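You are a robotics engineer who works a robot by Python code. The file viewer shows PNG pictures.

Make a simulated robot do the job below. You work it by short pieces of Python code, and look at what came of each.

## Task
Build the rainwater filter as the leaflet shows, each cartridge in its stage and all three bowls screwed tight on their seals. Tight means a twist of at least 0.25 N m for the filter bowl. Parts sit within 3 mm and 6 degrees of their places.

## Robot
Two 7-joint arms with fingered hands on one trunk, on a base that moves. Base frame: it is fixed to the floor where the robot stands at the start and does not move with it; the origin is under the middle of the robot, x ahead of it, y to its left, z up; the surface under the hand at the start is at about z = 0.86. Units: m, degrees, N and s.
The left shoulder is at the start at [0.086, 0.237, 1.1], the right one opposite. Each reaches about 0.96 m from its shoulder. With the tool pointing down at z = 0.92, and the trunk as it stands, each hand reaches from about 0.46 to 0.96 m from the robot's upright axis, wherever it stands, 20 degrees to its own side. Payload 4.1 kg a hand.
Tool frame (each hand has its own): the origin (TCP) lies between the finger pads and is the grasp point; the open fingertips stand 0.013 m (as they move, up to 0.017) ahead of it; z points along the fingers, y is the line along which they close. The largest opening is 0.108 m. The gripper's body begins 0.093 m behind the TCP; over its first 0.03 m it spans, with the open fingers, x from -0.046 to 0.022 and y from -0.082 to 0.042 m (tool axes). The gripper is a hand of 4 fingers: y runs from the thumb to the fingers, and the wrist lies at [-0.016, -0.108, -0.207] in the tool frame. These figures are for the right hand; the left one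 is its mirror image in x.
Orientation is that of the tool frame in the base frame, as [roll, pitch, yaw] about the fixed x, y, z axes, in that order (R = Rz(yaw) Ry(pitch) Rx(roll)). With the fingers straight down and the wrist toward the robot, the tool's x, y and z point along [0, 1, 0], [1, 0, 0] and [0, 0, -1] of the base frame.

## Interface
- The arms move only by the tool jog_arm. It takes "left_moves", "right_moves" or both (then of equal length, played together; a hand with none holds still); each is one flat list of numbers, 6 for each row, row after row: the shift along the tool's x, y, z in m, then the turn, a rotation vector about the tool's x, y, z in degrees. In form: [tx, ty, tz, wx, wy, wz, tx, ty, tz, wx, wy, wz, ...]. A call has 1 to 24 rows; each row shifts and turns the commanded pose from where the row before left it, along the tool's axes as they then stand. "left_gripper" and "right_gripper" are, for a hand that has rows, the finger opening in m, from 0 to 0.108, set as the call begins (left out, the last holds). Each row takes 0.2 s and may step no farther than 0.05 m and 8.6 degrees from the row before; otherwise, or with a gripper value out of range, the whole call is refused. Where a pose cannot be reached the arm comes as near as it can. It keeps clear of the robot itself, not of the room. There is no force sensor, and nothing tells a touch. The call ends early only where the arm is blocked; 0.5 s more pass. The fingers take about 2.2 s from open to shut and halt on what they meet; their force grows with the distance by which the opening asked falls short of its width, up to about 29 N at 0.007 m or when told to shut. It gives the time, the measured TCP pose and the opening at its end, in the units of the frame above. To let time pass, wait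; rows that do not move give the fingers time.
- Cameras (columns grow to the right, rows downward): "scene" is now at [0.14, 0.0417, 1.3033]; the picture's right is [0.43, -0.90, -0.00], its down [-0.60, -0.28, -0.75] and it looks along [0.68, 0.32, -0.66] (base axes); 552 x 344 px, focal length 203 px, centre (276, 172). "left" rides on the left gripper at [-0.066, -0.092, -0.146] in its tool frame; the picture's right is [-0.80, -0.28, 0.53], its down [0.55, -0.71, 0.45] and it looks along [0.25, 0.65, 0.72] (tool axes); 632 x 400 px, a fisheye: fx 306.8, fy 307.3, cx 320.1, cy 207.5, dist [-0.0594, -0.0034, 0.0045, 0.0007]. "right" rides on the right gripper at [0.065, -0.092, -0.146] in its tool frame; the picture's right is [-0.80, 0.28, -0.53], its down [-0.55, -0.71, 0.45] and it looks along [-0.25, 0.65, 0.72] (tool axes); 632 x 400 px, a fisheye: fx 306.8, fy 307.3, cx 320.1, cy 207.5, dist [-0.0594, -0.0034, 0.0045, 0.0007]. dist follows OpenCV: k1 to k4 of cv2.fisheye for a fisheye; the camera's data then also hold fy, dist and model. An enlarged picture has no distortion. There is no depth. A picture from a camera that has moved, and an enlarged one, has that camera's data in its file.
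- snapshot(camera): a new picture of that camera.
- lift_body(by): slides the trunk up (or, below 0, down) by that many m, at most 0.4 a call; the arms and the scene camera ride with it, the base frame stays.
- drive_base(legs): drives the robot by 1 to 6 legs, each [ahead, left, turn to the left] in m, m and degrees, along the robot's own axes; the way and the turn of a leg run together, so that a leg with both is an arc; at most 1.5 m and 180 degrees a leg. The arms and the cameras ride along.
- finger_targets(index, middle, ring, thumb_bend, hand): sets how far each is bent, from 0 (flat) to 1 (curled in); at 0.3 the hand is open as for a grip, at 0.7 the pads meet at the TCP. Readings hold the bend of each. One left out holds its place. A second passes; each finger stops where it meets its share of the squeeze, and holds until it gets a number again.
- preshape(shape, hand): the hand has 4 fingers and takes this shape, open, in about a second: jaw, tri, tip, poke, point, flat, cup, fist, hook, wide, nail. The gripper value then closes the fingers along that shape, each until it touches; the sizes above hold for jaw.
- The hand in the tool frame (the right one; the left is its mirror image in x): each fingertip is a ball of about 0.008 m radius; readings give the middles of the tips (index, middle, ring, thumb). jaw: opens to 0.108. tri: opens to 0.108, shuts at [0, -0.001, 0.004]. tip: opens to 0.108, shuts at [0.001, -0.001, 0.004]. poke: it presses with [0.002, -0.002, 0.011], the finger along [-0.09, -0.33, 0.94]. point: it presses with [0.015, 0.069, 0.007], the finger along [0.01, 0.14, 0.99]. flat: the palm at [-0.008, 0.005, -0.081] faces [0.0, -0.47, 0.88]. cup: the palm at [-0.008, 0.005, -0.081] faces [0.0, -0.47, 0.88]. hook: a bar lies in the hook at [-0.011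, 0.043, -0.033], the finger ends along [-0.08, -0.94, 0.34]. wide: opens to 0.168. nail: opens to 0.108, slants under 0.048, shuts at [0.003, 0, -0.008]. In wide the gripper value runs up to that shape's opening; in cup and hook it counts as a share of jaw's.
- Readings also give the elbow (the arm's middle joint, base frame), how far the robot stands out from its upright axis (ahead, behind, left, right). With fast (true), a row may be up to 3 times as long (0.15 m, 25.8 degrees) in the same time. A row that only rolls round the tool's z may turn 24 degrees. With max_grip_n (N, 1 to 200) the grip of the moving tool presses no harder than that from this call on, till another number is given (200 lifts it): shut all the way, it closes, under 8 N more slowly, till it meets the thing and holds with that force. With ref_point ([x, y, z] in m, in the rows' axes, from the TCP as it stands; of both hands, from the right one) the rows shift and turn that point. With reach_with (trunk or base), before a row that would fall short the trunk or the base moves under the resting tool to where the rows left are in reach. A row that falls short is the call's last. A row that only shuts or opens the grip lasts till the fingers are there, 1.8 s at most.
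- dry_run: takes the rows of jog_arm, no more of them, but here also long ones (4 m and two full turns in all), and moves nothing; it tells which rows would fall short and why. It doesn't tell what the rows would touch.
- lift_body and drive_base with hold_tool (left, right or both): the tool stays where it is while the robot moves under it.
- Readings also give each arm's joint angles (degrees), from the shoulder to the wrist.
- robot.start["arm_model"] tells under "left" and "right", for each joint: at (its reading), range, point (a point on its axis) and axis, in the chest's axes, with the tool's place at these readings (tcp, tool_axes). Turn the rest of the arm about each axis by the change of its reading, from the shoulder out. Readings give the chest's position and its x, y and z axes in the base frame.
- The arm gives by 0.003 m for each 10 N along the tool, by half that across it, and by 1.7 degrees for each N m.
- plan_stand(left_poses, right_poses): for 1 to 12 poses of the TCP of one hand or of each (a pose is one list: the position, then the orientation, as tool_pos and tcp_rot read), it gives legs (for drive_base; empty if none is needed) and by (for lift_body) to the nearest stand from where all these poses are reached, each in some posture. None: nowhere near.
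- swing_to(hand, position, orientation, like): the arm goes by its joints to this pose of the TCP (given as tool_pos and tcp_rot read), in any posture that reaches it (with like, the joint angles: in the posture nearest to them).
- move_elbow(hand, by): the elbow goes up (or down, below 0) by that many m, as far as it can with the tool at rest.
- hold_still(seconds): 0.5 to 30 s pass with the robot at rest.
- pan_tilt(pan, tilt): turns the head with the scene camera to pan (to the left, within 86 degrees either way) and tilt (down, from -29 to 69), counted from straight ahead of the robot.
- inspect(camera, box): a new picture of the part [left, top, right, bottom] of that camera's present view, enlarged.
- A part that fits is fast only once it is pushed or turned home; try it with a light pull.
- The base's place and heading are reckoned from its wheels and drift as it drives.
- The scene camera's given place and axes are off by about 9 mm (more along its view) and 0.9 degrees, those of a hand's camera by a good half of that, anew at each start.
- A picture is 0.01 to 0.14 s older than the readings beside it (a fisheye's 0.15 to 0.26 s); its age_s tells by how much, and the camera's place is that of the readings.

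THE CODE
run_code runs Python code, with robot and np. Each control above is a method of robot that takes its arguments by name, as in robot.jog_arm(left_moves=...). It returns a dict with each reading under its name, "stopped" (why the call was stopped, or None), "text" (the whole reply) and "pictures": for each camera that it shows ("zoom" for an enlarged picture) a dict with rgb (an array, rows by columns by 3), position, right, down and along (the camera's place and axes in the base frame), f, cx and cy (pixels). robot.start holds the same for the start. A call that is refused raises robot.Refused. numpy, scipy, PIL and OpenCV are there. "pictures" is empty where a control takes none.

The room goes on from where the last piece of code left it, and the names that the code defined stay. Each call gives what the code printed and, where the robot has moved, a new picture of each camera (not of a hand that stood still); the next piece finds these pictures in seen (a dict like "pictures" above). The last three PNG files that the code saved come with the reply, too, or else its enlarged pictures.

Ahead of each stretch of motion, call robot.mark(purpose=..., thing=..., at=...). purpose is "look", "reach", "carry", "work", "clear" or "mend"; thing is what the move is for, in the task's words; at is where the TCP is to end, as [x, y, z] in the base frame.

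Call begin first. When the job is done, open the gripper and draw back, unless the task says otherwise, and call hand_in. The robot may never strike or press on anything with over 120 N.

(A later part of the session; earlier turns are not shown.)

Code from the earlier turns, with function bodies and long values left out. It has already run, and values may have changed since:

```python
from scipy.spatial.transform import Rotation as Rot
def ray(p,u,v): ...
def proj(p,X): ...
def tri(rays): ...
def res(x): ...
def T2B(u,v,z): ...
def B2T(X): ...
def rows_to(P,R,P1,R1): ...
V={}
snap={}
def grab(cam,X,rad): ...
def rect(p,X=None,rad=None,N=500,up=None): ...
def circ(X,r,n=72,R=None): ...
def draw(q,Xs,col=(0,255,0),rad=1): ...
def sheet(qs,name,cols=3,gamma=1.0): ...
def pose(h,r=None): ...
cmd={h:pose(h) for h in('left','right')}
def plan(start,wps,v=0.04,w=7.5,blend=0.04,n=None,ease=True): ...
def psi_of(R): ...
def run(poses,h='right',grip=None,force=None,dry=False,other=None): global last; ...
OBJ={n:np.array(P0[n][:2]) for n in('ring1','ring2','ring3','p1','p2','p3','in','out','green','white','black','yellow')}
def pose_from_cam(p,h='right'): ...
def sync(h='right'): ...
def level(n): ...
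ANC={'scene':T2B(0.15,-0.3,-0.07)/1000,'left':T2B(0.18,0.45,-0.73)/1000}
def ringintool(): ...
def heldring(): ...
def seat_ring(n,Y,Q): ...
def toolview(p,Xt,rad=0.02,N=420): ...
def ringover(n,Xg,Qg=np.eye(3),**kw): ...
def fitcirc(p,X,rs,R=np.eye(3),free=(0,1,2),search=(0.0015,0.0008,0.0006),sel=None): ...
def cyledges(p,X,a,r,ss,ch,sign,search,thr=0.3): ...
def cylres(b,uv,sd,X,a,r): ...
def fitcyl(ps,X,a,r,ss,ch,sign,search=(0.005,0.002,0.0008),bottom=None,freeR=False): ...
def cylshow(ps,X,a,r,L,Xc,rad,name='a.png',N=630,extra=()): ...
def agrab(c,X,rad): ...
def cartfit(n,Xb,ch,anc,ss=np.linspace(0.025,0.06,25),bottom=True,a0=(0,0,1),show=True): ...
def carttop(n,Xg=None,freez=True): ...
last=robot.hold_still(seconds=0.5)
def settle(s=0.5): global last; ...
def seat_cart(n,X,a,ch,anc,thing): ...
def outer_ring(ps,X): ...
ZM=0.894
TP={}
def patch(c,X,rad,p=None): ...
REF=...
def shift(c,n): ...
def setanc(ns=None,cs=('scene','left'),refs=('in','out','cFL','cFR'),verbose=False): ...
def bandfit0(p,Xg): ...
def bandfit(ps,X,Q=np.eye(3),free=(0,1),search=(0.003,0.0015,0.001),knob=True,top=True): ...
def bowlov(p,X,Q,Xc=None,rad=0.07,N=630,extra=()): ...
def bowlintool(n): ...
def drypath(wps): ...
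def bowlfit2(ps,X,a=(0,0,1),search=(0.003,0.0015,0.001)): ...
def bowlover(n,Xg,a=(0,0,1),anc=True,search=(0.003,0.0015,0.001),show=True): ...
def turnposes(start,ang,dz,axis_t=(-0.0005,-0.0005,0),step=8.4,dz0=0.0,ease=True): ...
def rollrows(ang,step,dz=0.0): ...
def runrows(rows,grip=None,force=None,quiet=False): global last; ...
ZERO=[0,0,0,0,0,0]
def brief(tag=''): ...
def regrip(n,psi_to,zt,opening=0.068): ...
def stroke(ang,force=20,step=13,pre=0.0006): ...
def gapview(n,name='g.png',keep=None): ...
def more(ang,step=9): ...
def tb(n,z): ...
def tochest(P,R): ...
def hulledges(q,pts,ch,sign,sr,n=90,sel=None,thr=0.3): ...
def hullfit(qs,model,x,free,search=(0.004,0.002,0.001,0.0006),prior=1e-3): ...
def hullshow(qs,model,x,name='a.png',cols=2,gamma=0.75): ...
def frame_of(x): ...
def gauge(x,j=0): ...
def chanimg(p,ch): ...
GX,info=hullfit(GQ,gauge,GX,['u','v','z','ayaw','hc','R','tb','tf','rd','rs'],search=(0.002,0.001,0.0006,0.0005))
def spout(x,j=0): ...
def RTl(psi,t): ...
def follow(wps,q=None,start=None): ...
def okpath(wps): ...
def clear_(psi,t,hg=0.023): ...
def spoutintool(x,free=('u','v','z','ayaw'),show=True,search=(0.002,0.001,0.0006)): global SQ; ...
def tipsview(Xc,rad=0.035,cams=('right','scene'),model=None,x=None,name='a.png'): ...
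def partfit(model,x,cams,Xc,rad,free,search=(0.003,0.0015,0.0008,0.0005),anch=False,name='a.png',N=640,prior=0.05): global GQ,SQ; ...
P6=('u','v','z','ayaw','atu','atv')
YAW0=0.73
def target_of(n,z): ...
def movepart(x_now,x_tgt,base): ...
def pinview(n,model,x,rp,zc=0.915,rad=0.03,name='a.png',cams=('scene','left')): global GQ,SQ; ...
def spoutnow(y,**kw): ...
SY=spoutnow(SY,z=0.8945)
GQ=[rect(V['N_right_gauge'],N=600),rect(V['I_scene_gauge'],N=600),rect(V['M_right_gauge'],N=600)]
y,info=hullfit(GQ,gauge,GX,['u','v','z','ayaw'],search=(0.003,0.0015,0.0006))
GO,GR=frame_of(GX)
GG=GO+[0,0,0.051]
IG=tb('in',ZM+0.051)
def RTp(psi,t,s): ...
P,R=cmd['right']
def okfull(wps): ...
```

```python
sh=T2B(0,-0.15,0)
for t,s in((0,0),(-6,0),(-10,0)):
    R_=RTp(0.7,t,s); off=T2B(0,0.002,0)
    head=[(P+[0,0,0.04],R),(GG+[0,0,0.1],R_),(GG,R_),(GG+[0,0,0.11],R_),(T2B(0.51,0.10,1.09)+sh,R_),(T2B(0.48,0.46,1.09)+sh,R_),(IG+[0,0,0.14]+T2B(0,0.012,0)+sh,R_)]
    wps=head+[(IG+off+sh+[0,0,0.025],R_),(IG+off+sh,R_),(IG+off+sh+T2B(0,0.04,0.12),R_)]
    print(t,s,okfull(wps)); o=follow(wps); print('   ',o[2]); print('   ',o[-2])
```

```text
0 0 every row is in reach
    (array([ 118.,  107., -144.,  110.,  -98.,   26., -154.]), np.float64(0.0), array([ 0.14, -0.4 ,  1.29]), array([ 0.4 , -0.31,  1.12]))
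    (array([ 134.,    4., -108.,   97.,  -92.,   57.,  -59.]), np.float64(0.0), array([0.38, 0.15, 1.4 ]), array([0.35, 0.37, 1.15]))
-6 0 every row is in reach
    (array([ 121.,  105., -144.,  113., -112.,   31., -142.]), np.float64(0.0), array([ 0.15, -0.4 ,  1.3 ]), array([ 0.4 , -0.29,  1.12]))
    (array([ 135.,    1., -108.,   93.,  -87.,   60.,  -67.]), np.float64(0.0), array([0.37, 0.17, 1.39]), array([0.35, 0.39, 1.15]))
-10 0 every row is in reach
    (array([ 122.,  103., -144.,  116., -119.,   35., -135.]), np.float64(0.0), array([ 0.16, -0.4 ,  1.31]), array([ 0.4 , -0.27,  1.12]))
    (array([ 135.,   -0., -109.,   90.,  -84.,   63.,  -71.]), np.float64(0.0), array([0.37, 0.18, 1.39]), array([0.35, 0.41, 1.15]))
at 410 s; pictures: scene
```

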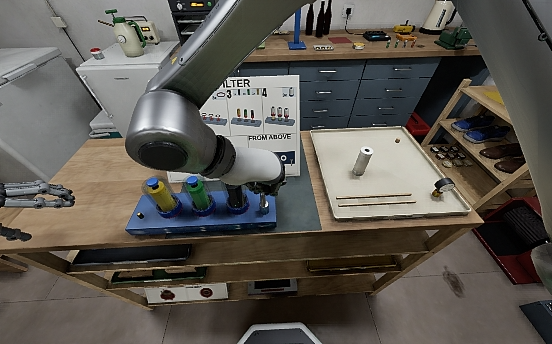

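```python
RG=RTl(0.7,-8); GG=GO+[0,0,0.051]+T2B(0,0.0015,0)
P,R=cmd['right']
robot.mark(purpose='clear',thing='spout',at=[float(x) for x in P+[0,0,0.04]])
run([cmd['right']],grip=0.03,force=200)
robot.mark(purpose='reach',thing='gauge',at=[float(x) for x in GG])
wps=[(P+[0,0,0.05],R),(T2B(0.50,-0.05,1.05),RTl(-38,-2)),(GG+[0,0,0.08],RG),(GG+[0,0,0.037],RG)]
ps_=plan(cmd['right'],wps,v=0.04,blend=0.025)
print(len(ps_)); print(np.array([np.r_[B2T(p[0]),psi_of(p[1])] for p in ps_]).round(3)); run(ps_,dry=True,grip=0.044)
```

```text
right T [0.4445 0.2165 1.0129] psi -81.44 meas-cmd mm [-0.72  0.14 -0.32] deg [ 0.08  0.14 -0.37] w 0.0294 stop None t 411.7
   q [129.6, 18.1, -107.2, 104.3, -65.9, 89.0, -1.3] bend [0.59, 0.59, 0.95, 0.59] tips [[0.0096, 0.0225, 0.0051], [-0.0098, 0.0231, 0.0038], [-0.027, -0.0077, -0.06], [-0.0021, -0.0234, 0.0027]]
17
[[  0.445   0.216   1.033 -81.076]
 [  0.448   0.205   1.06  -79.715]
 [  0.455   0.17    1.061 -73.519]
 [  0.463   0.132   1.059 -67.319]
 [  0.471   0.093   1.057 -61.123]
 [  0.478   0.055   1.055 -54.935]
 [  0.486   0.017   1.053 -48.762]
 [  0.494  -0.021   1.051 -42.608]
 [  0.5    -0.059   1.047 -36.472]
 [  0.502  -0.097   1.039 -30.33 ]
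 [  0.504  -0.135   1.03  -24.183]
 [  0.506  -0.173   1.021 -18.036]
 [  0.507  -0.211   1.013 -11.888]
 [  0.509  -0.25    1.004  -5.743]
 [  0.511  -0.282   0.991   0.399]
 [  0.511  -0.289   0.965   0.7  ]
 [  0.511  -0.289   0.952   0.7  ]]
every row is in reach
right fingertips at the last pose, as now bent (base frame): [[0.579, -0.156, 0.945], [0.584, -0.176, 0.949], [0.555, -0.19, 1.015], [0.536, -0.178, 0.949]]
at 412 s; pictures: scene, right
```

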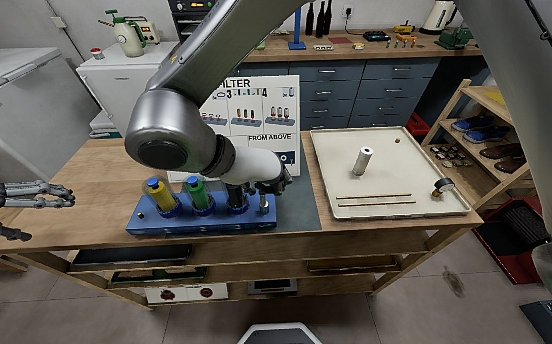

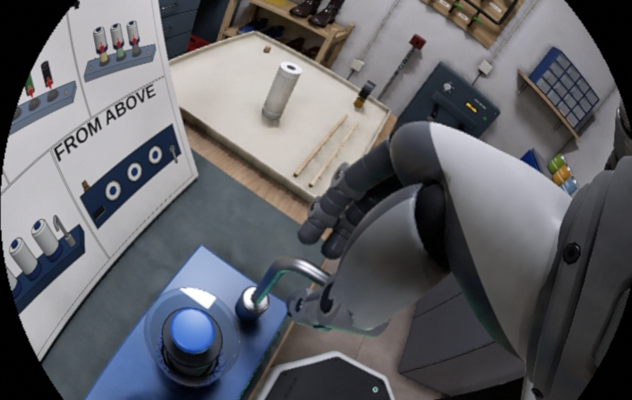

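```python
run(ps_,grip=0.044); settle()
def gaugeintool(x,cams=('right',),free=('u','v','z'),search=(0.005,0.002,0.001,0.0006)):
    O,Rm=frame_of(x); y=partfit(gauge,x,cams,O+[0,0,0.036],0.05,free,search=search,prior=0.1)
    P,R=pose_from_cam(snap['right']); O,Rm=frame_of(y); t=R.T@(O+Rm@[0,0,0.051]-P); print('grip point in tool',(t*1000).round(1)); return t,y
t,y=gaugeintool(GX)
setanc(refs=('in','cFL','cFR')); SY=partfit(spout,SY,('scene','left'),tb('out',0.95)+T2B(-0.015,0,0),0.08,P6,anch=True,N=700,search=(0.002,0.001,0.0006),name='b.png')
```

```text
right T [ 0.508  -0.2914  0.952 ] psi 0.30 meas-cmd mm [-3.03 -2.    0.44] deg [-0.2 -0.  -0.4] w 0.0403 stop None t 415.9
   q [112.5, 110.8, -126.6, 116.5, -109.0, 40.9, -147.3] bend [0.53, 0.54, 0.95, 0.55] tips [[0.0099, 0.03, 0.0044], [-0.0103, 0.0299, 0.0033], [-0.027, -0.0077, -0.06], [-0.0019, -0.0301, 0.0033]]
{'u': 0.5115, 'v': -0.29, 'z': 0.8633} {'med': 0.062, 'n': 195, 'good': 170}
grip point in tool [ 7.   3.9 36. ]
anchors {'scene': array([ 0.03, -0.46, -0.31]), 'left': array([ 0.06,  0.25, -0.31])}
{'u': 0.4611, 'v': 0.2185, 'z': 0.8939, 'ayaw': 3.4801, 'atu': 0.2235, 'atv': -0.0647} {'med': 0.099, 'n': 424, 'good': 314}
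at 416 s; pictures: scene, right, a.png, b.png
```

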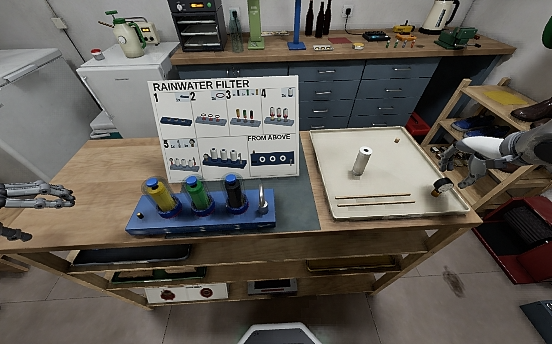

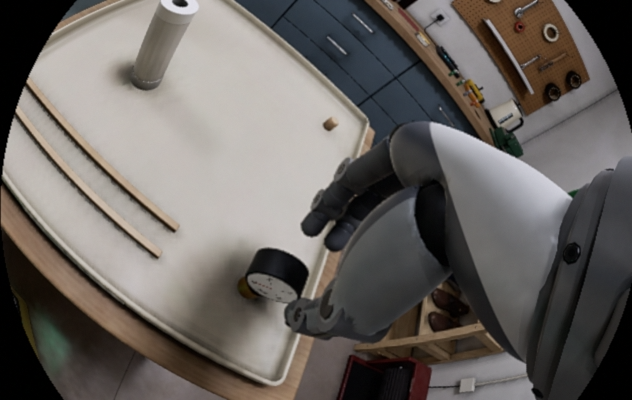

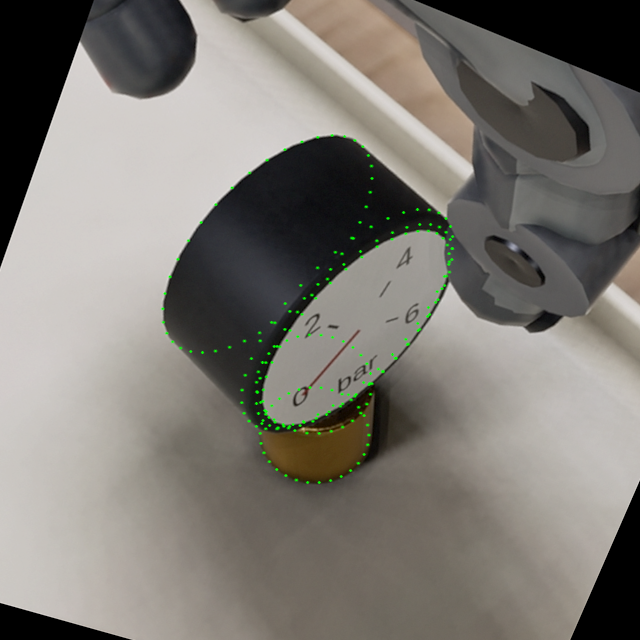

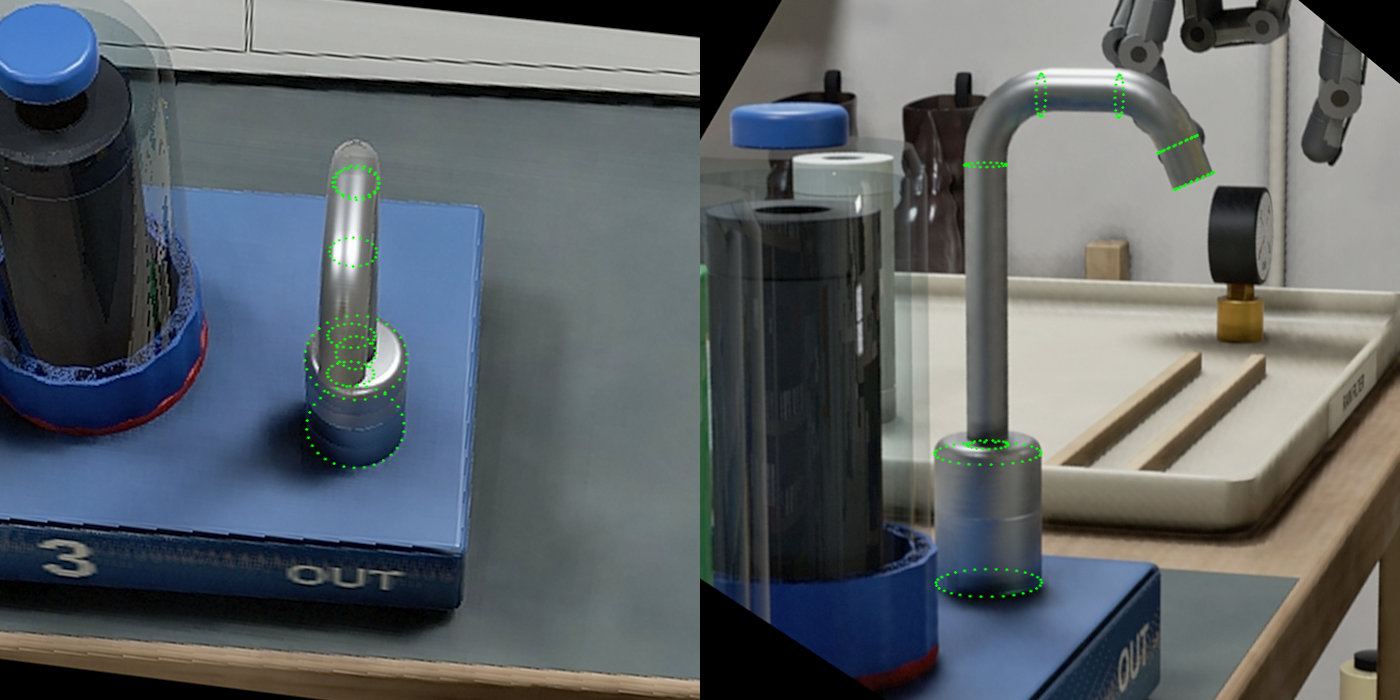

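```python
TG=t; GY=y
O,Rm=frame_of({**SY,'ayaw':YAW0,'atu':0,'atv':0})
q=rect(agrab('scene',O+Rm@[0.025,0,0.085],0.04),N=900)
out=[]
for yaw,col in((YAW0,(0,255,0)),):
    O,Rm=frame_of({**SY,'ayaw':yaw,'atu':0,'atv':0})
    cl=np.array([[0,0,0.05],[0,0,0.08],[0,0,0.098],[0.004,0,0.110],[0.013,0,0.1148],[0.022,0,0.1148],[0.031,0,0.1148],[0.038,0,0.112],[0.0435,0,0.105],[0.0481,0,0.0953]])
    for sd in(-1,1): draw(q,O+(cl+[0,sd*0.0048,0])@Rm.T,col,2)
    draw(q,O+cl@Rm.T,(255,0,0),2)
print('px per mm at nozzle',np.linalg.norm(proj(q,O+Rm@[0.048,0.001,0.095])-proj(q,O+Rm@[0.048,0,0.095])))
sheet([q],'a.png',1,gamma=0.8)
```

```text
px per mm at nozzle 11.779339886649552
at 416 s; pictures: a.png
```

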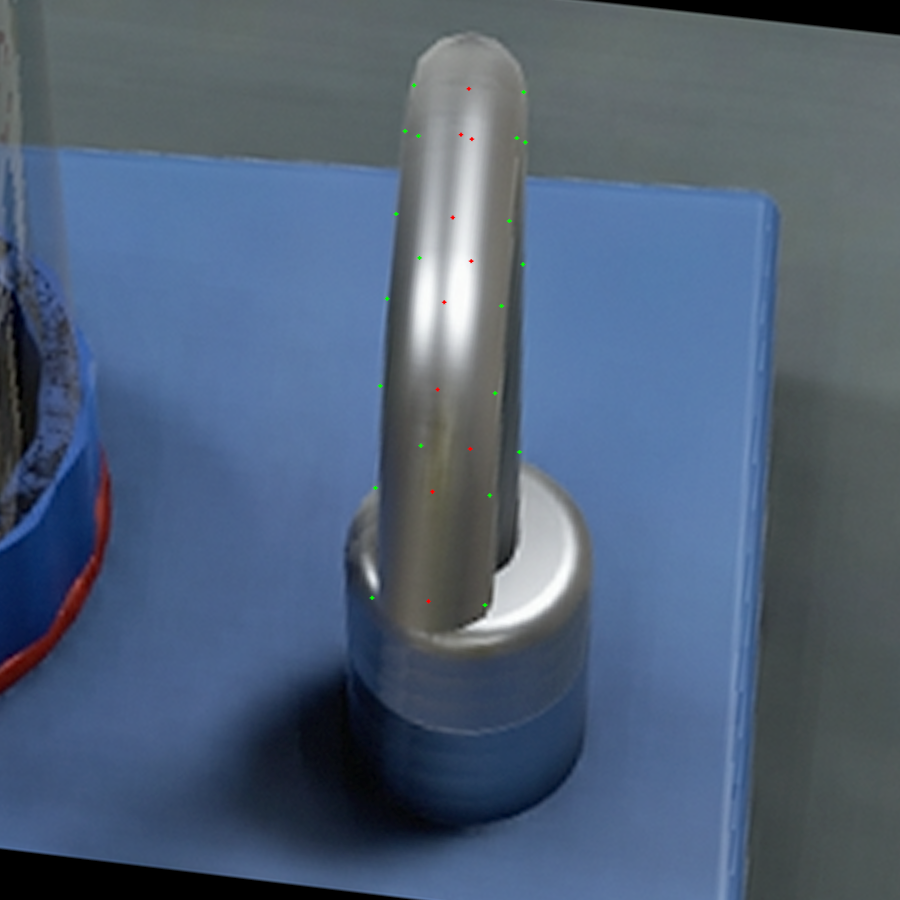

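```python
P,R=cmd['right']
tgt=P+R@np.array([0.0080,0.0036,0.0358])
run(plan(cmd['right'],[(np.r_[tgt[:2],P[2]-0.010],R),(tgt,R)],v=0.014,blend=0.003)); settle(); t,y=gaugeintool(GY,search=(0.003,0.0015,0.0006))
```

```text
right T [ 0.5103 -0.2884  0.916 ] psi 0.30 meas-cmd mm [-4.28 -2.02  1.01] deg [-0.2 -0.  -0.4] w 0.0403 stop None t 417.9
   q [100.7, 106.9, -120.1, 116.5, -115.5, 36.6, -139.3] bend [0.53, 0.54, 0.95, 0.55] tips [[0.0099, 0.03, 0.0044], [-0.0103, 0.0299, 0.0033], [-0.027, -0.0077, -0.06], [-0.0019, -0.0301, 0.0033]]
{'u': 0.511, 'v': -0.2902, 'z': 0.865} {'med': 0.061, 'n': 152, 'good': 138}
grip point in tool [-1.1  0.7 -0.5]
at 418 s; pictures: scene, right, a.png
```

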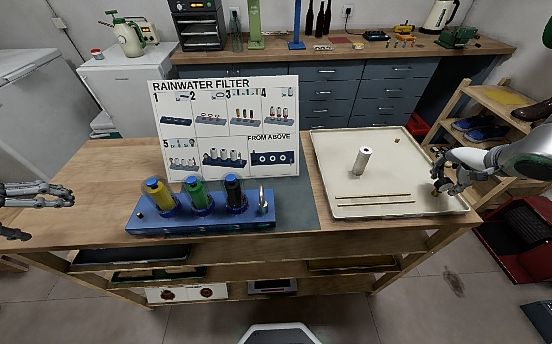

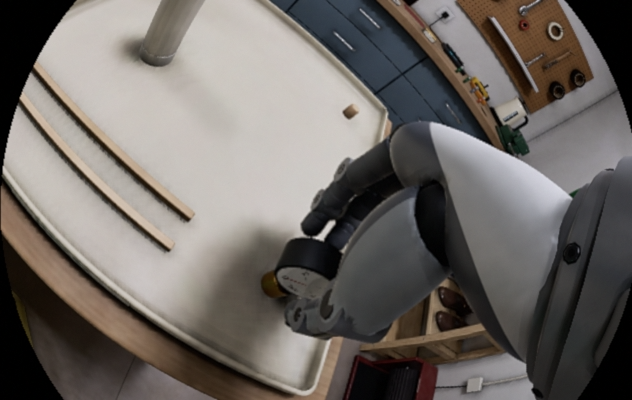

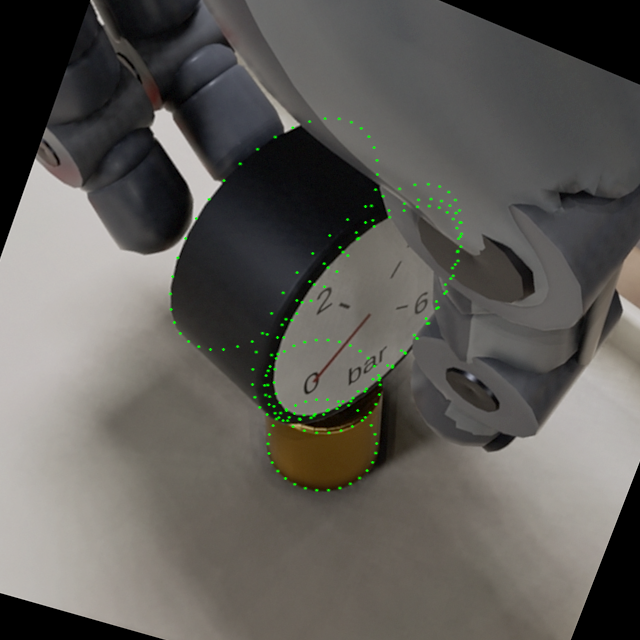

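```python
runrows([ZERO],grip=0.0,force=14); settle(); print(last['right_fingertips'],last['right_grip_width'])
t,GY=gaugeintool(y,cams=('right',),free=P6,search=(0.002,0.001,0.0006))
```

```text
right T [ 0.5104 -0.2884  0.9159] psi 0.31 meas-cmd mm [-4.19 -2.05  0.91] deg [-0.2  -0.1  -0.39] w 0.0156 stop None t 419.9
   q [100.7, 107.0, -120.2, 116.5, -115.5, 36.6, -139.2] bend [0.64, 0.64, 0.96, 0.63] tips [[0.0087, 0.0145, 0.0046], [-0.0096, 0.0169, 0.0037], [-0.0265, -0.0082, -0.0615], [0.0004, -0.017, 0.0027]]
[[0.0087, 0.0145, 0.0046], [-0.0093, 0.0148, 0.0045], [-0.0275, -0.0074, -0.0673], [0.0001, -0.0163, 0.0034]] 0.0146
{'u': 0.5101, 'v': -0.2899, 'z': 0.866, 'ayaw': 2.0485, 'atu': -0.1744, 'atv': 0.4358} {'med': 0.049, 'n': 122, 'good': 105}
grip point in tool [-0.6 -0.3 -1.6]
at 420 s; pictures: scene, right, a.png
```

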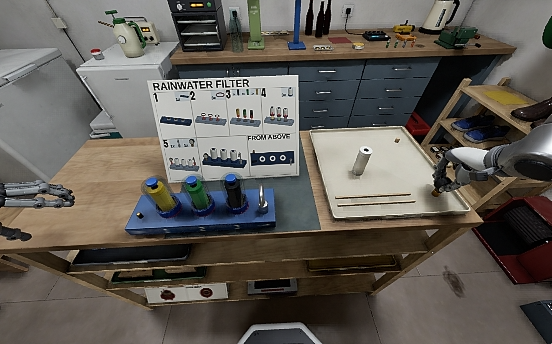

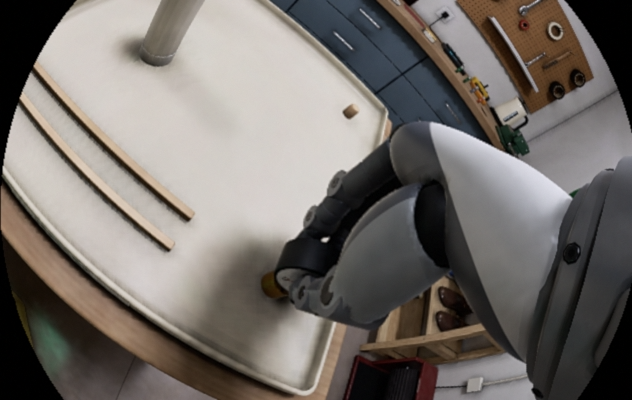

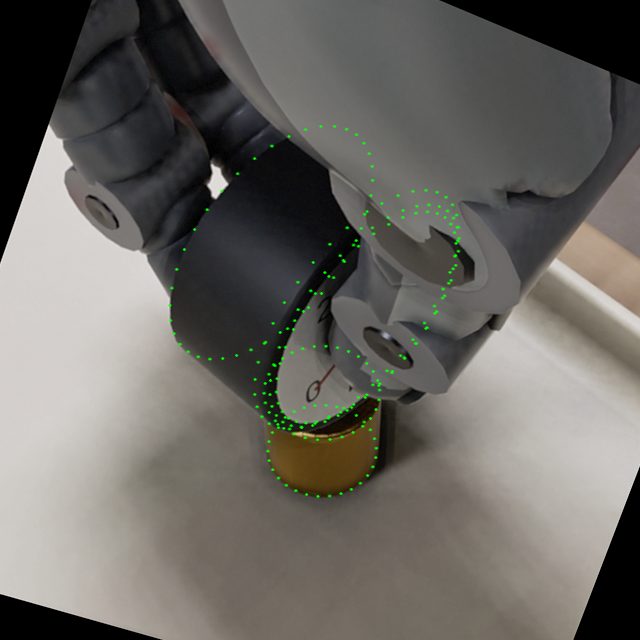

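```python
robot.mark(purpose='carry',thing='gauge',at=[float(x) for x in IG])
P,R=cmd['right']
ps_=[(P+[0,0,dz],R) for dz in(0.004,0.012,0.024)]+plan((P+[0,0,0.024],R),[(P+[0,0,0.06],R),(T2B(0.512,-0.20,1.05),R)],v=0.035,blend=0.02)
run(ps_); print(last['right_fingertips'],last['right_grip_width'])
B0=np.array(last['robot x, y, heading']); c0=cmd['right']; l0=pose('left'); m0=pose('right')
```

```text
right T [ 0.5076 -0.2034  1.0517] psi 0.31 meas-cmd mm [-4.35 -3.42  1.7 ] deg [-0.2  -0.1  -0.39] w 0.0146 stop None t 422.7
   q [110.8, 106.8, -104.0, 124.4, -102.1, 60.5, -139.0] bend [0.65, 0.65, 1.0, 0.64] tips [[0.0087, 0.0145, 0.0046], [-0.0102, 0.0152, 0.0044], [-0.0274, -0.0051, -0.0711], [0.0001, -0.0163, 0.0034]]
[[0.0087, 0.0145, 0.0046], [-0.0102, 0.0152, 0.0044], [-0.0274, -0.0051, -0.0711], [0.0001, -0.0163, 0.0034]] 0.0146
at 423 s; pictures: scene, right
```

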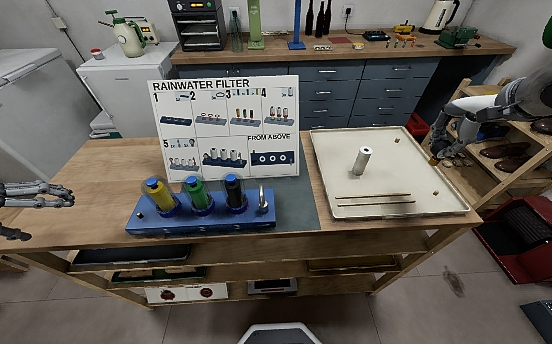

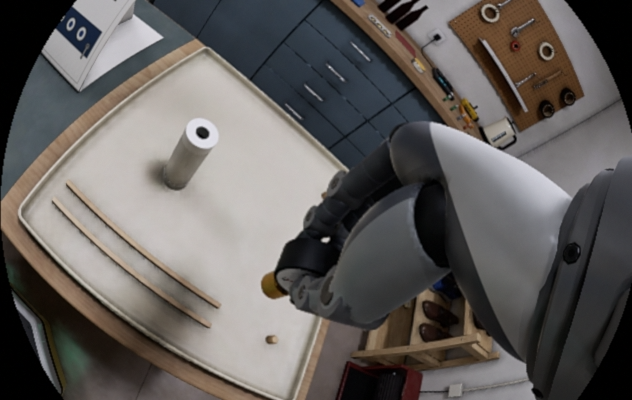

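```python
last=robot.drive_base(legs=[[0,0.15,0]]); print(last['stopped'],last['robot x, y, heading'])
settle()
B1=np.array(last['robot x, y, heading']); Dz=Rot.from_euler('z',B1[2]-B0[2],degrees=True).as_matrix()
cmd['right']=(np.r_[B1[:2],0]+Dz@(c0[0]-np.r_[B0[:2],0]),Dz@c0[1]); c1=cmd['right']; sync(); print(B2T(cmd['right'][0]-c1[0])*1000,np.degrees(Rot.from_matrix(cmd['right'][1]@c1[1].T).as_rotvec()))
brief(); setanc(refs=('in','cFL','cFR'),verbose=True)
V['P_scene_in']=grab('scene',tb('in',0.902),0.025); V['P_left_in']=grab('left',tb('in',0.902),0.025)
qs=[]
for k in('P_scene_in','P_left_in'):
    q=rect(V[k],N=640); draw(q,circ(tb('in',ZM),0.0055,36)); draw(q,circ(tb('in',0.9096),0.0037,36)); qs.append(q)
sheet(qs,'a.png',2,gamma=0.7)
```

```text
None [-0.0544, 0.3433, 12.4]
[-2.2875 -4.2051  2.1167] [-0.1449 -0.1423 -0.3297]
 psi 0.3 z 1.0518 err mm [ 1.1 -0.4 -0.3] deg [-0.03  0.11  0.13] w 0.0152 tips x [0.01, -0.0102, -0.0274, 0.0001] t 425.2 None
scene in [-0.47 -1.41 -0.91] 0.74
scene cFL [ 1.05 -0.98  0.1 ] 0.59
scene cFR [-3.19  0.16 -1.82] 0.55
left in [-1.57 -0.78  0.19] 0.44
left cFL [-1.27 -1.11  1.3 ] 0.68
left cFR [-2.66 -0.46 -0.29] 0.72
anchors {'scene': array([ 0.03, -0.46, -0.31]), 'left': array([ 0.06,  0.25, -0.31])}
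at 425 s; pictures: scene, right, left, a.png
```

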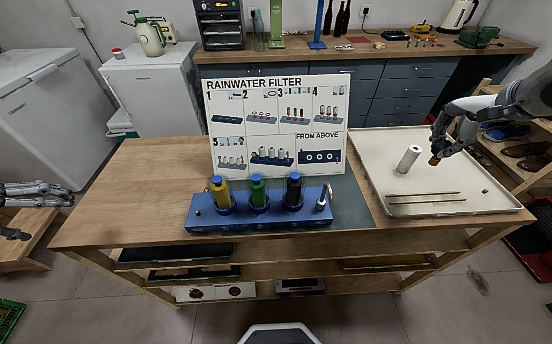

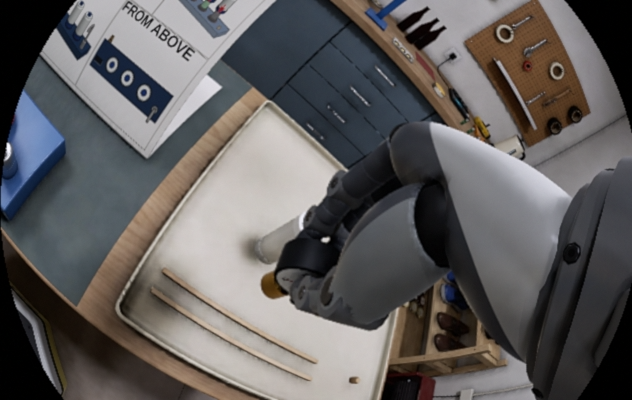

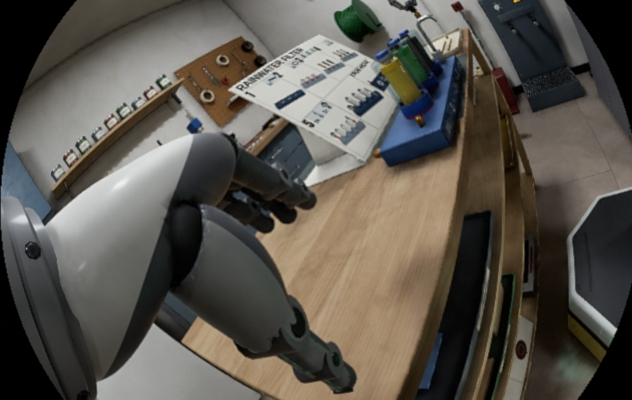

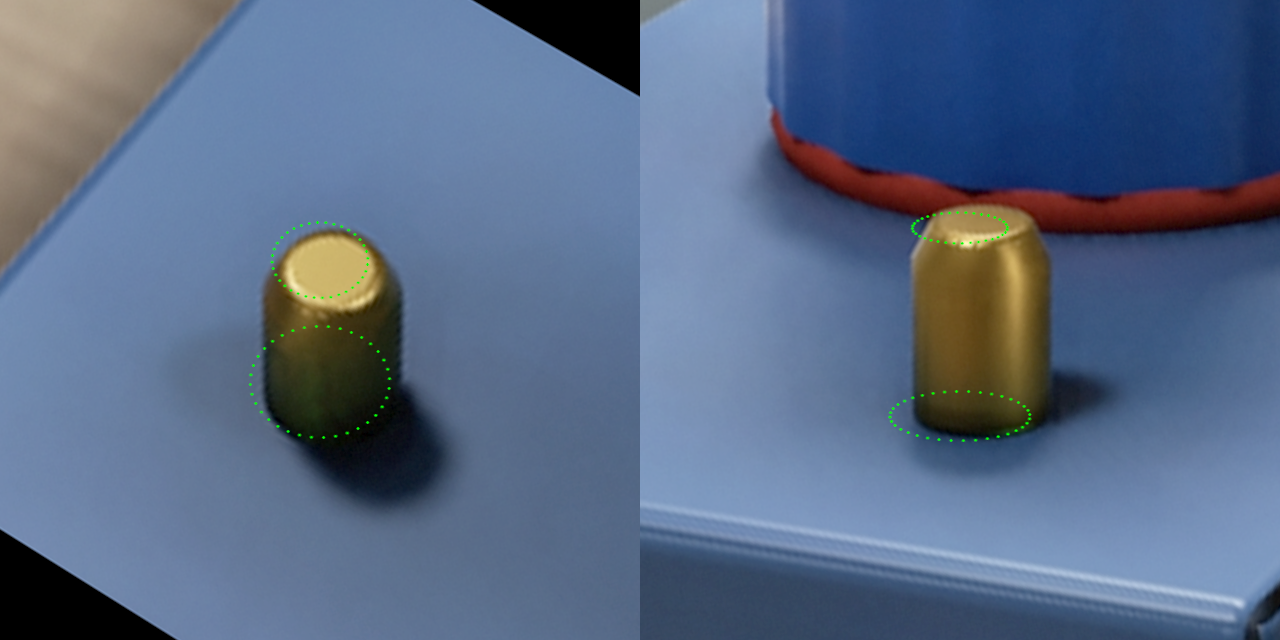

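```python
print(REF)
OBJ0={k:np.array(v) for k,v in OBJ.items()}; TP0=dict(TP)
qa,qb=[rect(V[k],N=640) for k in('P_scene_in','P_left_in')]
Xp,e=tri([ray(qa,332,268),ray(qb,981-640,221)]); print(B2T(Xp),e)
def pinm(x,j=0):
    O=T2B(x['u'],x['v'],x['z']); return [(np.r_[circ(O,x['r'],60),circ(O+[0,0,0.0125],x['r'],60),circ(O+[0,0,0.0156],0.0038,60)],'yb',-1,lambda P,n:P[2]>O[2]+0.003)]
w=B2T(Xp); PX,info=hullfit([qa,qb],pinm,dict(u=w[0],v=w[1],z=w[2]-0.0156,r=0.0054),['u','v','z','r'],search=(0.001,0.0006)); print({k:round(float(v),4) for k,v in PX.items()},info)
hullshow([qa,qb],pinm,PX)
```

```text
{'in': (array([0.3265, 0.626 , 0.903 ]), 0.016), 'out': (array([0.4012, 0.3153, 0.903 ]), 0.018), 'leafR': (array([0.565, 0.235, 0.868]), 0.02), 'leafL': (array([0.4668, 0.6444, 0.868 ]), 0.02), 'cFL': (array([0.2881, 0.6479, 0.888 ]), 0.016), 'cFR': (array([0.3753, 0.2801, 0.888 ]), 0.016)}
[0.4563 0.5366 0.91  ] [0.0003, 0.0003]
{'u': 0.456, 'v': 0.5363, 'z': 0.8953, 'r': 0.0052} {'med': 0.055, 'n': 106, 'good': 91}
at 425 s; pictures: a.png
```

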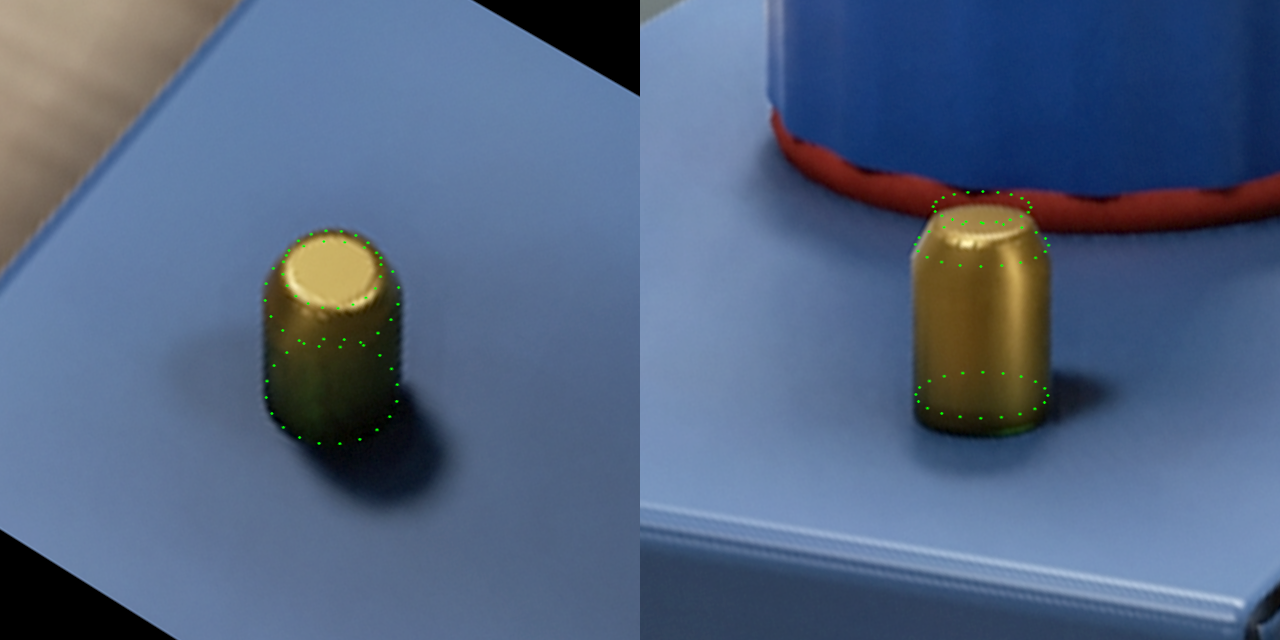

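```python
dd=T2B(-0.0009,-0.0016,0)
for k in('p1','p2','p3','in','out'): OBJ[k]=OBJ0[k]+dd[:2]
for c in('scene','left'):
    ANC[c]=np.zeros(3)
    for n in('in','cFL','cFR','out'): TP[c,n]=patch(c,*REF[n])[1]
P,R=pose('right'); y=dict(GY); O0,R0_=frame_of(GY)
w=B2T(P+R@np.array([-0.0006,-0.0003,-0.0016])); y.update(u=w[0],v=w[1],z=w[2]-0.051)
GY=partfit(gauge,y,('right','scene'),frame_of(y)[0]+[0,0,0.036],0.05,P6,search=(0.003,0.0015,0.0006))
xt={**GX,**target_of('in',0.9098+0.008)}
P1,R1=movepart(GY,xt,pose('right')); print(B2T(P1),psi_of(R1),B2T(R1[:,2]))
wps=[(T2B(0.512,0.10,1.088),R1),(T2B(0.48,0.44,1.088),R1),(np.r_[P1[:2],1.085]+T2B(0,0.012,0),R1),(P1+[0,0,0.03]+T2B(0,0.002,0),R1),(P1,R1)]
ps_=plan(cmd['right'],wps,v=0.038,blend=0.025)
print(len(ps_)); print(np.array([np.r_[B2T(p[0]),psi_of(p[1])] for p in ps_]).round(3)); run(ps_,dry=True)
```

```text
{'u': 0.5055, 'v': -0.0549, 'z': 1.0028, 'ayaw': 2.6205, 'atu': -0.0789, 'atv': 0.5582} {'med': 0.097, 'n': 265, 'good': 217}
[0.459  0.5352 0.9668] -1.5901438264994834 [-0.005  -0.1329 -0.9911]
21
[[ 0.508 -0.037  1.056 -0.035]
 [ 0.509 -0.001  1.065 -0.444]
 [ 0.51   0.035  1.073 -0.854]
 [ 0.511  0.071  1.081 -1.264]
 [ 0.511  0.108  1.087 -1.59 ]
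 [ 0.508  0.144  1.088 -1.59 ]
 [ 0.504  0.181  1.088 -1.59 ]
 [ 0.501  0.218  1.088 -1.59 ]
 [ 0.497  0.255  1.088 -1.59 ]
 [ 0.494  0.292  1.088 -1.59 ]
 [ 0.49   0.329  1.088 -1.59 ]
 [ 0.487  0.366  1.088 -1.59 ]
 [ 0.483  0.403  1.088 -1.59 ]
 [ 0.479  0.44   1.088 -1.59 ]
 [ 0.473  0.476  1.087 -1.59 ]
 [ 0.466  0.513  1.086 -1.59 ]
 [ 0.46   0.541  1.078 -1.59 ]
 [ 0.459  0.543  1.046 -1.59 ]
 [ 0.459  0.539  1.009 -1.59 ]
 [ 0.459  0.536  0.98  -1.59 ]
 [ 0.459  0.535  0.967 -1.59 ]]
every row is in reach
right fingertips at the last pose, as now bent (base frame): [[0.341, 0.635, 0.96], [0.346, 0.616, 0.964], [0.328, 0.606, 1.041], [0.313, 0.62, 0.964]]
at 425 s; pictures: scene, a.png
```

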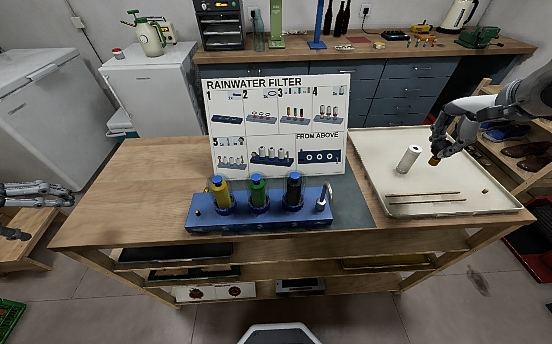

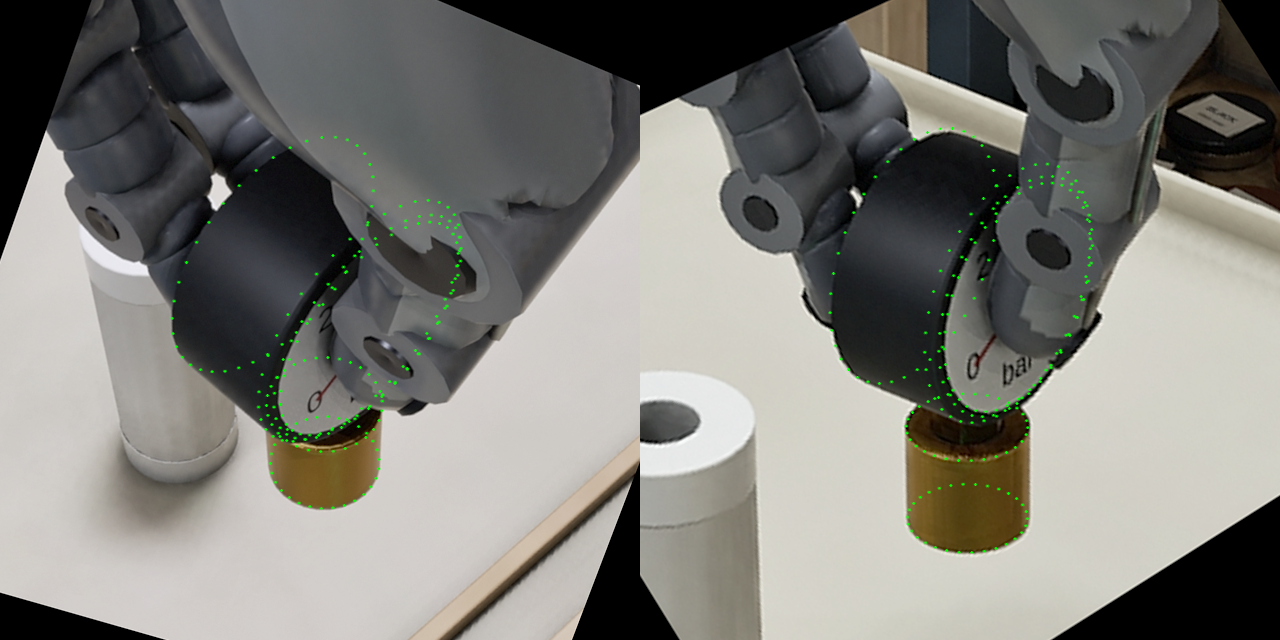

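```python
run(ps_); settle(); print(last['right_fingertips'],last['right_grip_width'])
def gaugenow(y,search=(0.004,0.002,0.001,0.0006),cams=('scene','left'),**kw):
    setanc(refs=('out','cFL','cFR'))
    y={**y,**kw}; y=partfit(gauge,y,cams,tb('in',y['z']+0.033),0.055,P6,anch=True,N=640,search=search,name='b.png')
    w=B2T(tb('in',0)); print('off pin mm',round((y['u']-w[0])*1000,1),round((y['v']-w[1])*1000,1),'over manifold',round((y['z']-ZM)*1000,1)); return y
GY=gaugenow(xt)
_=pinview('in',gauge,GY,0.0054)
```

```text
right T [0.4592 0.5334 0.9678] psi -1.56 meas-cmd mm [ 0.15 -1.78  0.99] deg [0.25 0.41 0.02] w 0.0141 stop None t 430.7
   q [121.9, 6.2, -93.8, 92.7, -96.9, 80.3, -69.1] bend [0.65, 0.65, 1.0, 0.64] tips [[0.0105, 0.0136, 0.0057], [-0.0097, 0.0149, 0.0035], [-0.0274, -0.0051, -0.0711], [0.0001, -0.0163, 0.0034]]
[[0.0105, 0.0136, 0.0057], [-0.0097, 0.0149, 0.0035], [-0.0274, -0.0051, -0.0711], [0.0001, -0.0163, 0.0034]] 0.014
anchors {'scene': array([0.02, 0.02, 0.01]), 'left': array([ 2.79,  1.14, -2.1 ])}
{'u': 0.4555, 'v': 0.536, 'z': 0.9184, 'ayaw': 1.8303, 'atu': 0.4652, 'atv': -0.6012} {'med': 0.168, 'n': 250, 'good': 154}
off pin mm -0.7 -0.6 over manifold 24.4
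at 431 s; pictures: scene, right, b.png, a.png
```

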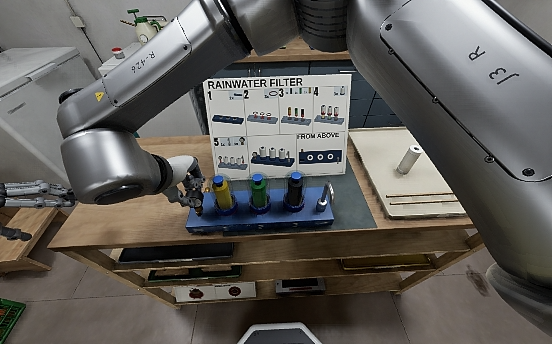

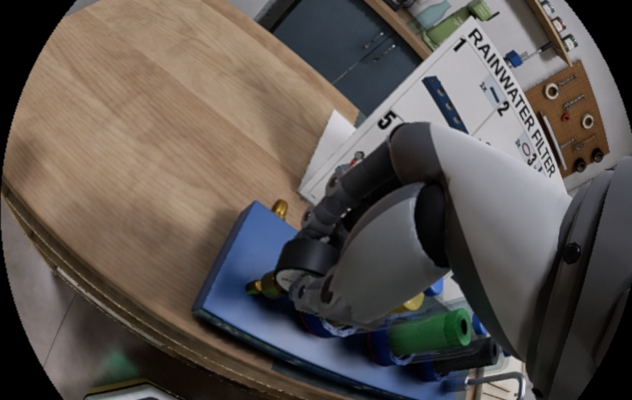

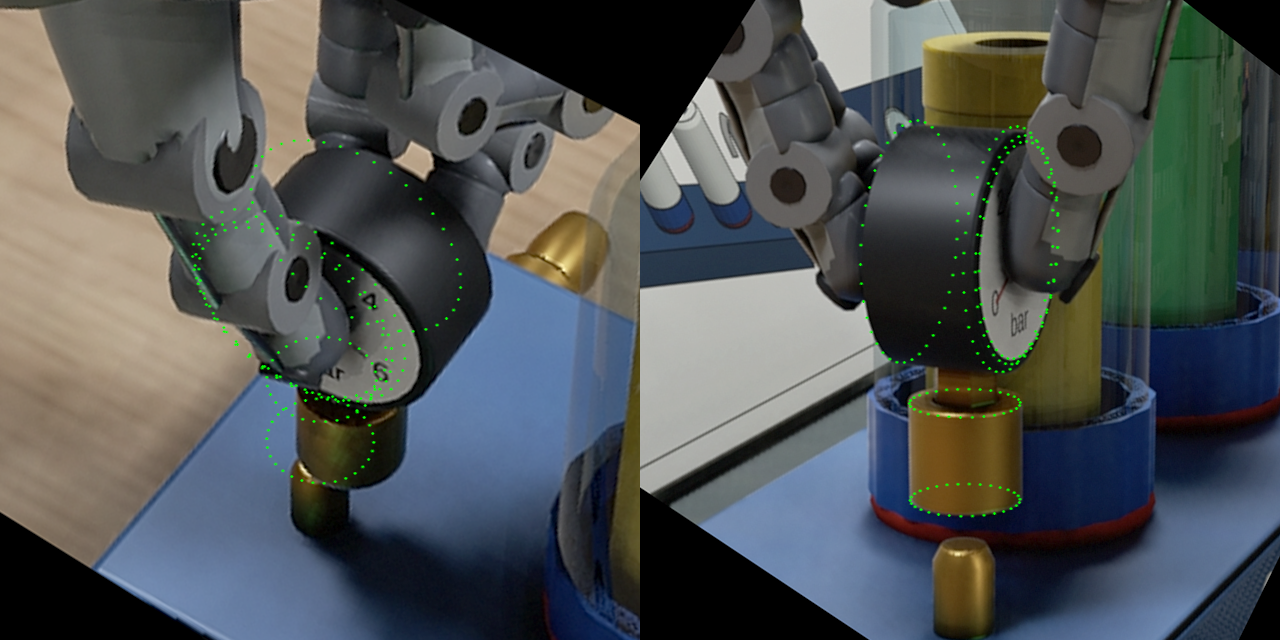

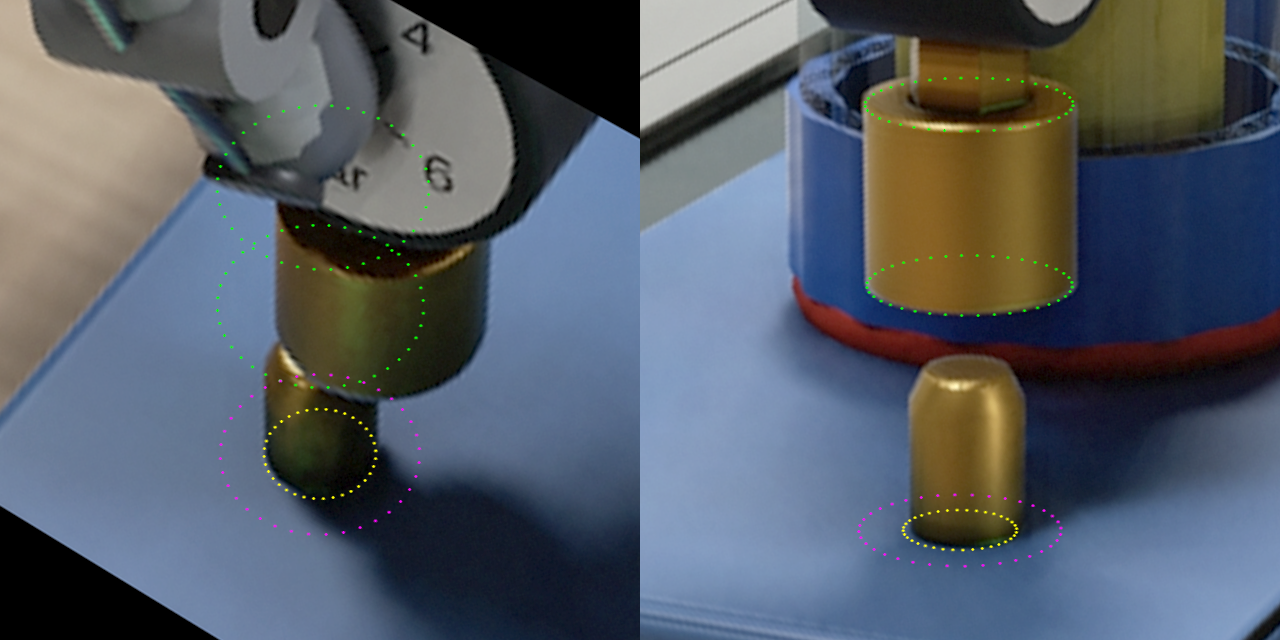

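```python
setanc(refs=('in','cFL','cFR','out'),verbose=True)
qa,qb=pinview('in',gauge,GY,0.0054)
def gaugenow(y,search=(0.003,0.0015,0.001,0.0006),cams=('scene','left'),**kw):
    setanc(refs=('cFL',))
    y={**y,**kw}; y=partfit(gauge,y,cams,tb('in',y['z']+0.033),0.055,P6,anch=True,N=640,search=search,name='b.png')
    w=B2T(tb('in',0)); print('off pin mm',round((y['u']-w[0])*1000,1),round((y['v']-w[1])*1000,1),'over manifold',round((y['z']-ZM)*1000,1)); return y
GY=gaugenow(GY,u=0.4575,v=0.5297,z=0.9175)
_=pinview('in',gauge,GY,0.0054)
```

```text
scene in [-0.07 -0.05 -0.07] 0.55
scene cFL [0.01 0.01 0.01] 0.97
scene cFR [-0.08  0.16 -0.1 ] 0.97
scene out [0.03 0.02 0.02] 0.97
left in [ 2.12  1.52 -1.49] 0.88
left cFL [ 2.16  1.5  -1.42] 0.98
left cFR [ 2.87  1.06 -2.21] 0.95
left out [ 2.79  1.14 -2.1 ] 0.91
anchors {'scene': array([0.02, 0.02, 0.01]), 'left': array([ 2.47,  1.32, -1.8 ])}
anchors {'scene': array([0.02, 0.01, 0.01]), 'left': array([ 2.16,  1.5 , -1.42])}
{'u': 0.4581, 'v': 0.5317, 'z': 0.9164, 'ayaw': 3.1598, 'atu': 0.7824, 'atv': -0.7201} {'med': 0.171, 'n': 285, 'good': 179}
off pin mm 1.9 -4.8 over manifold 22.4
at 431 s; pictures: b.png, a.png
```

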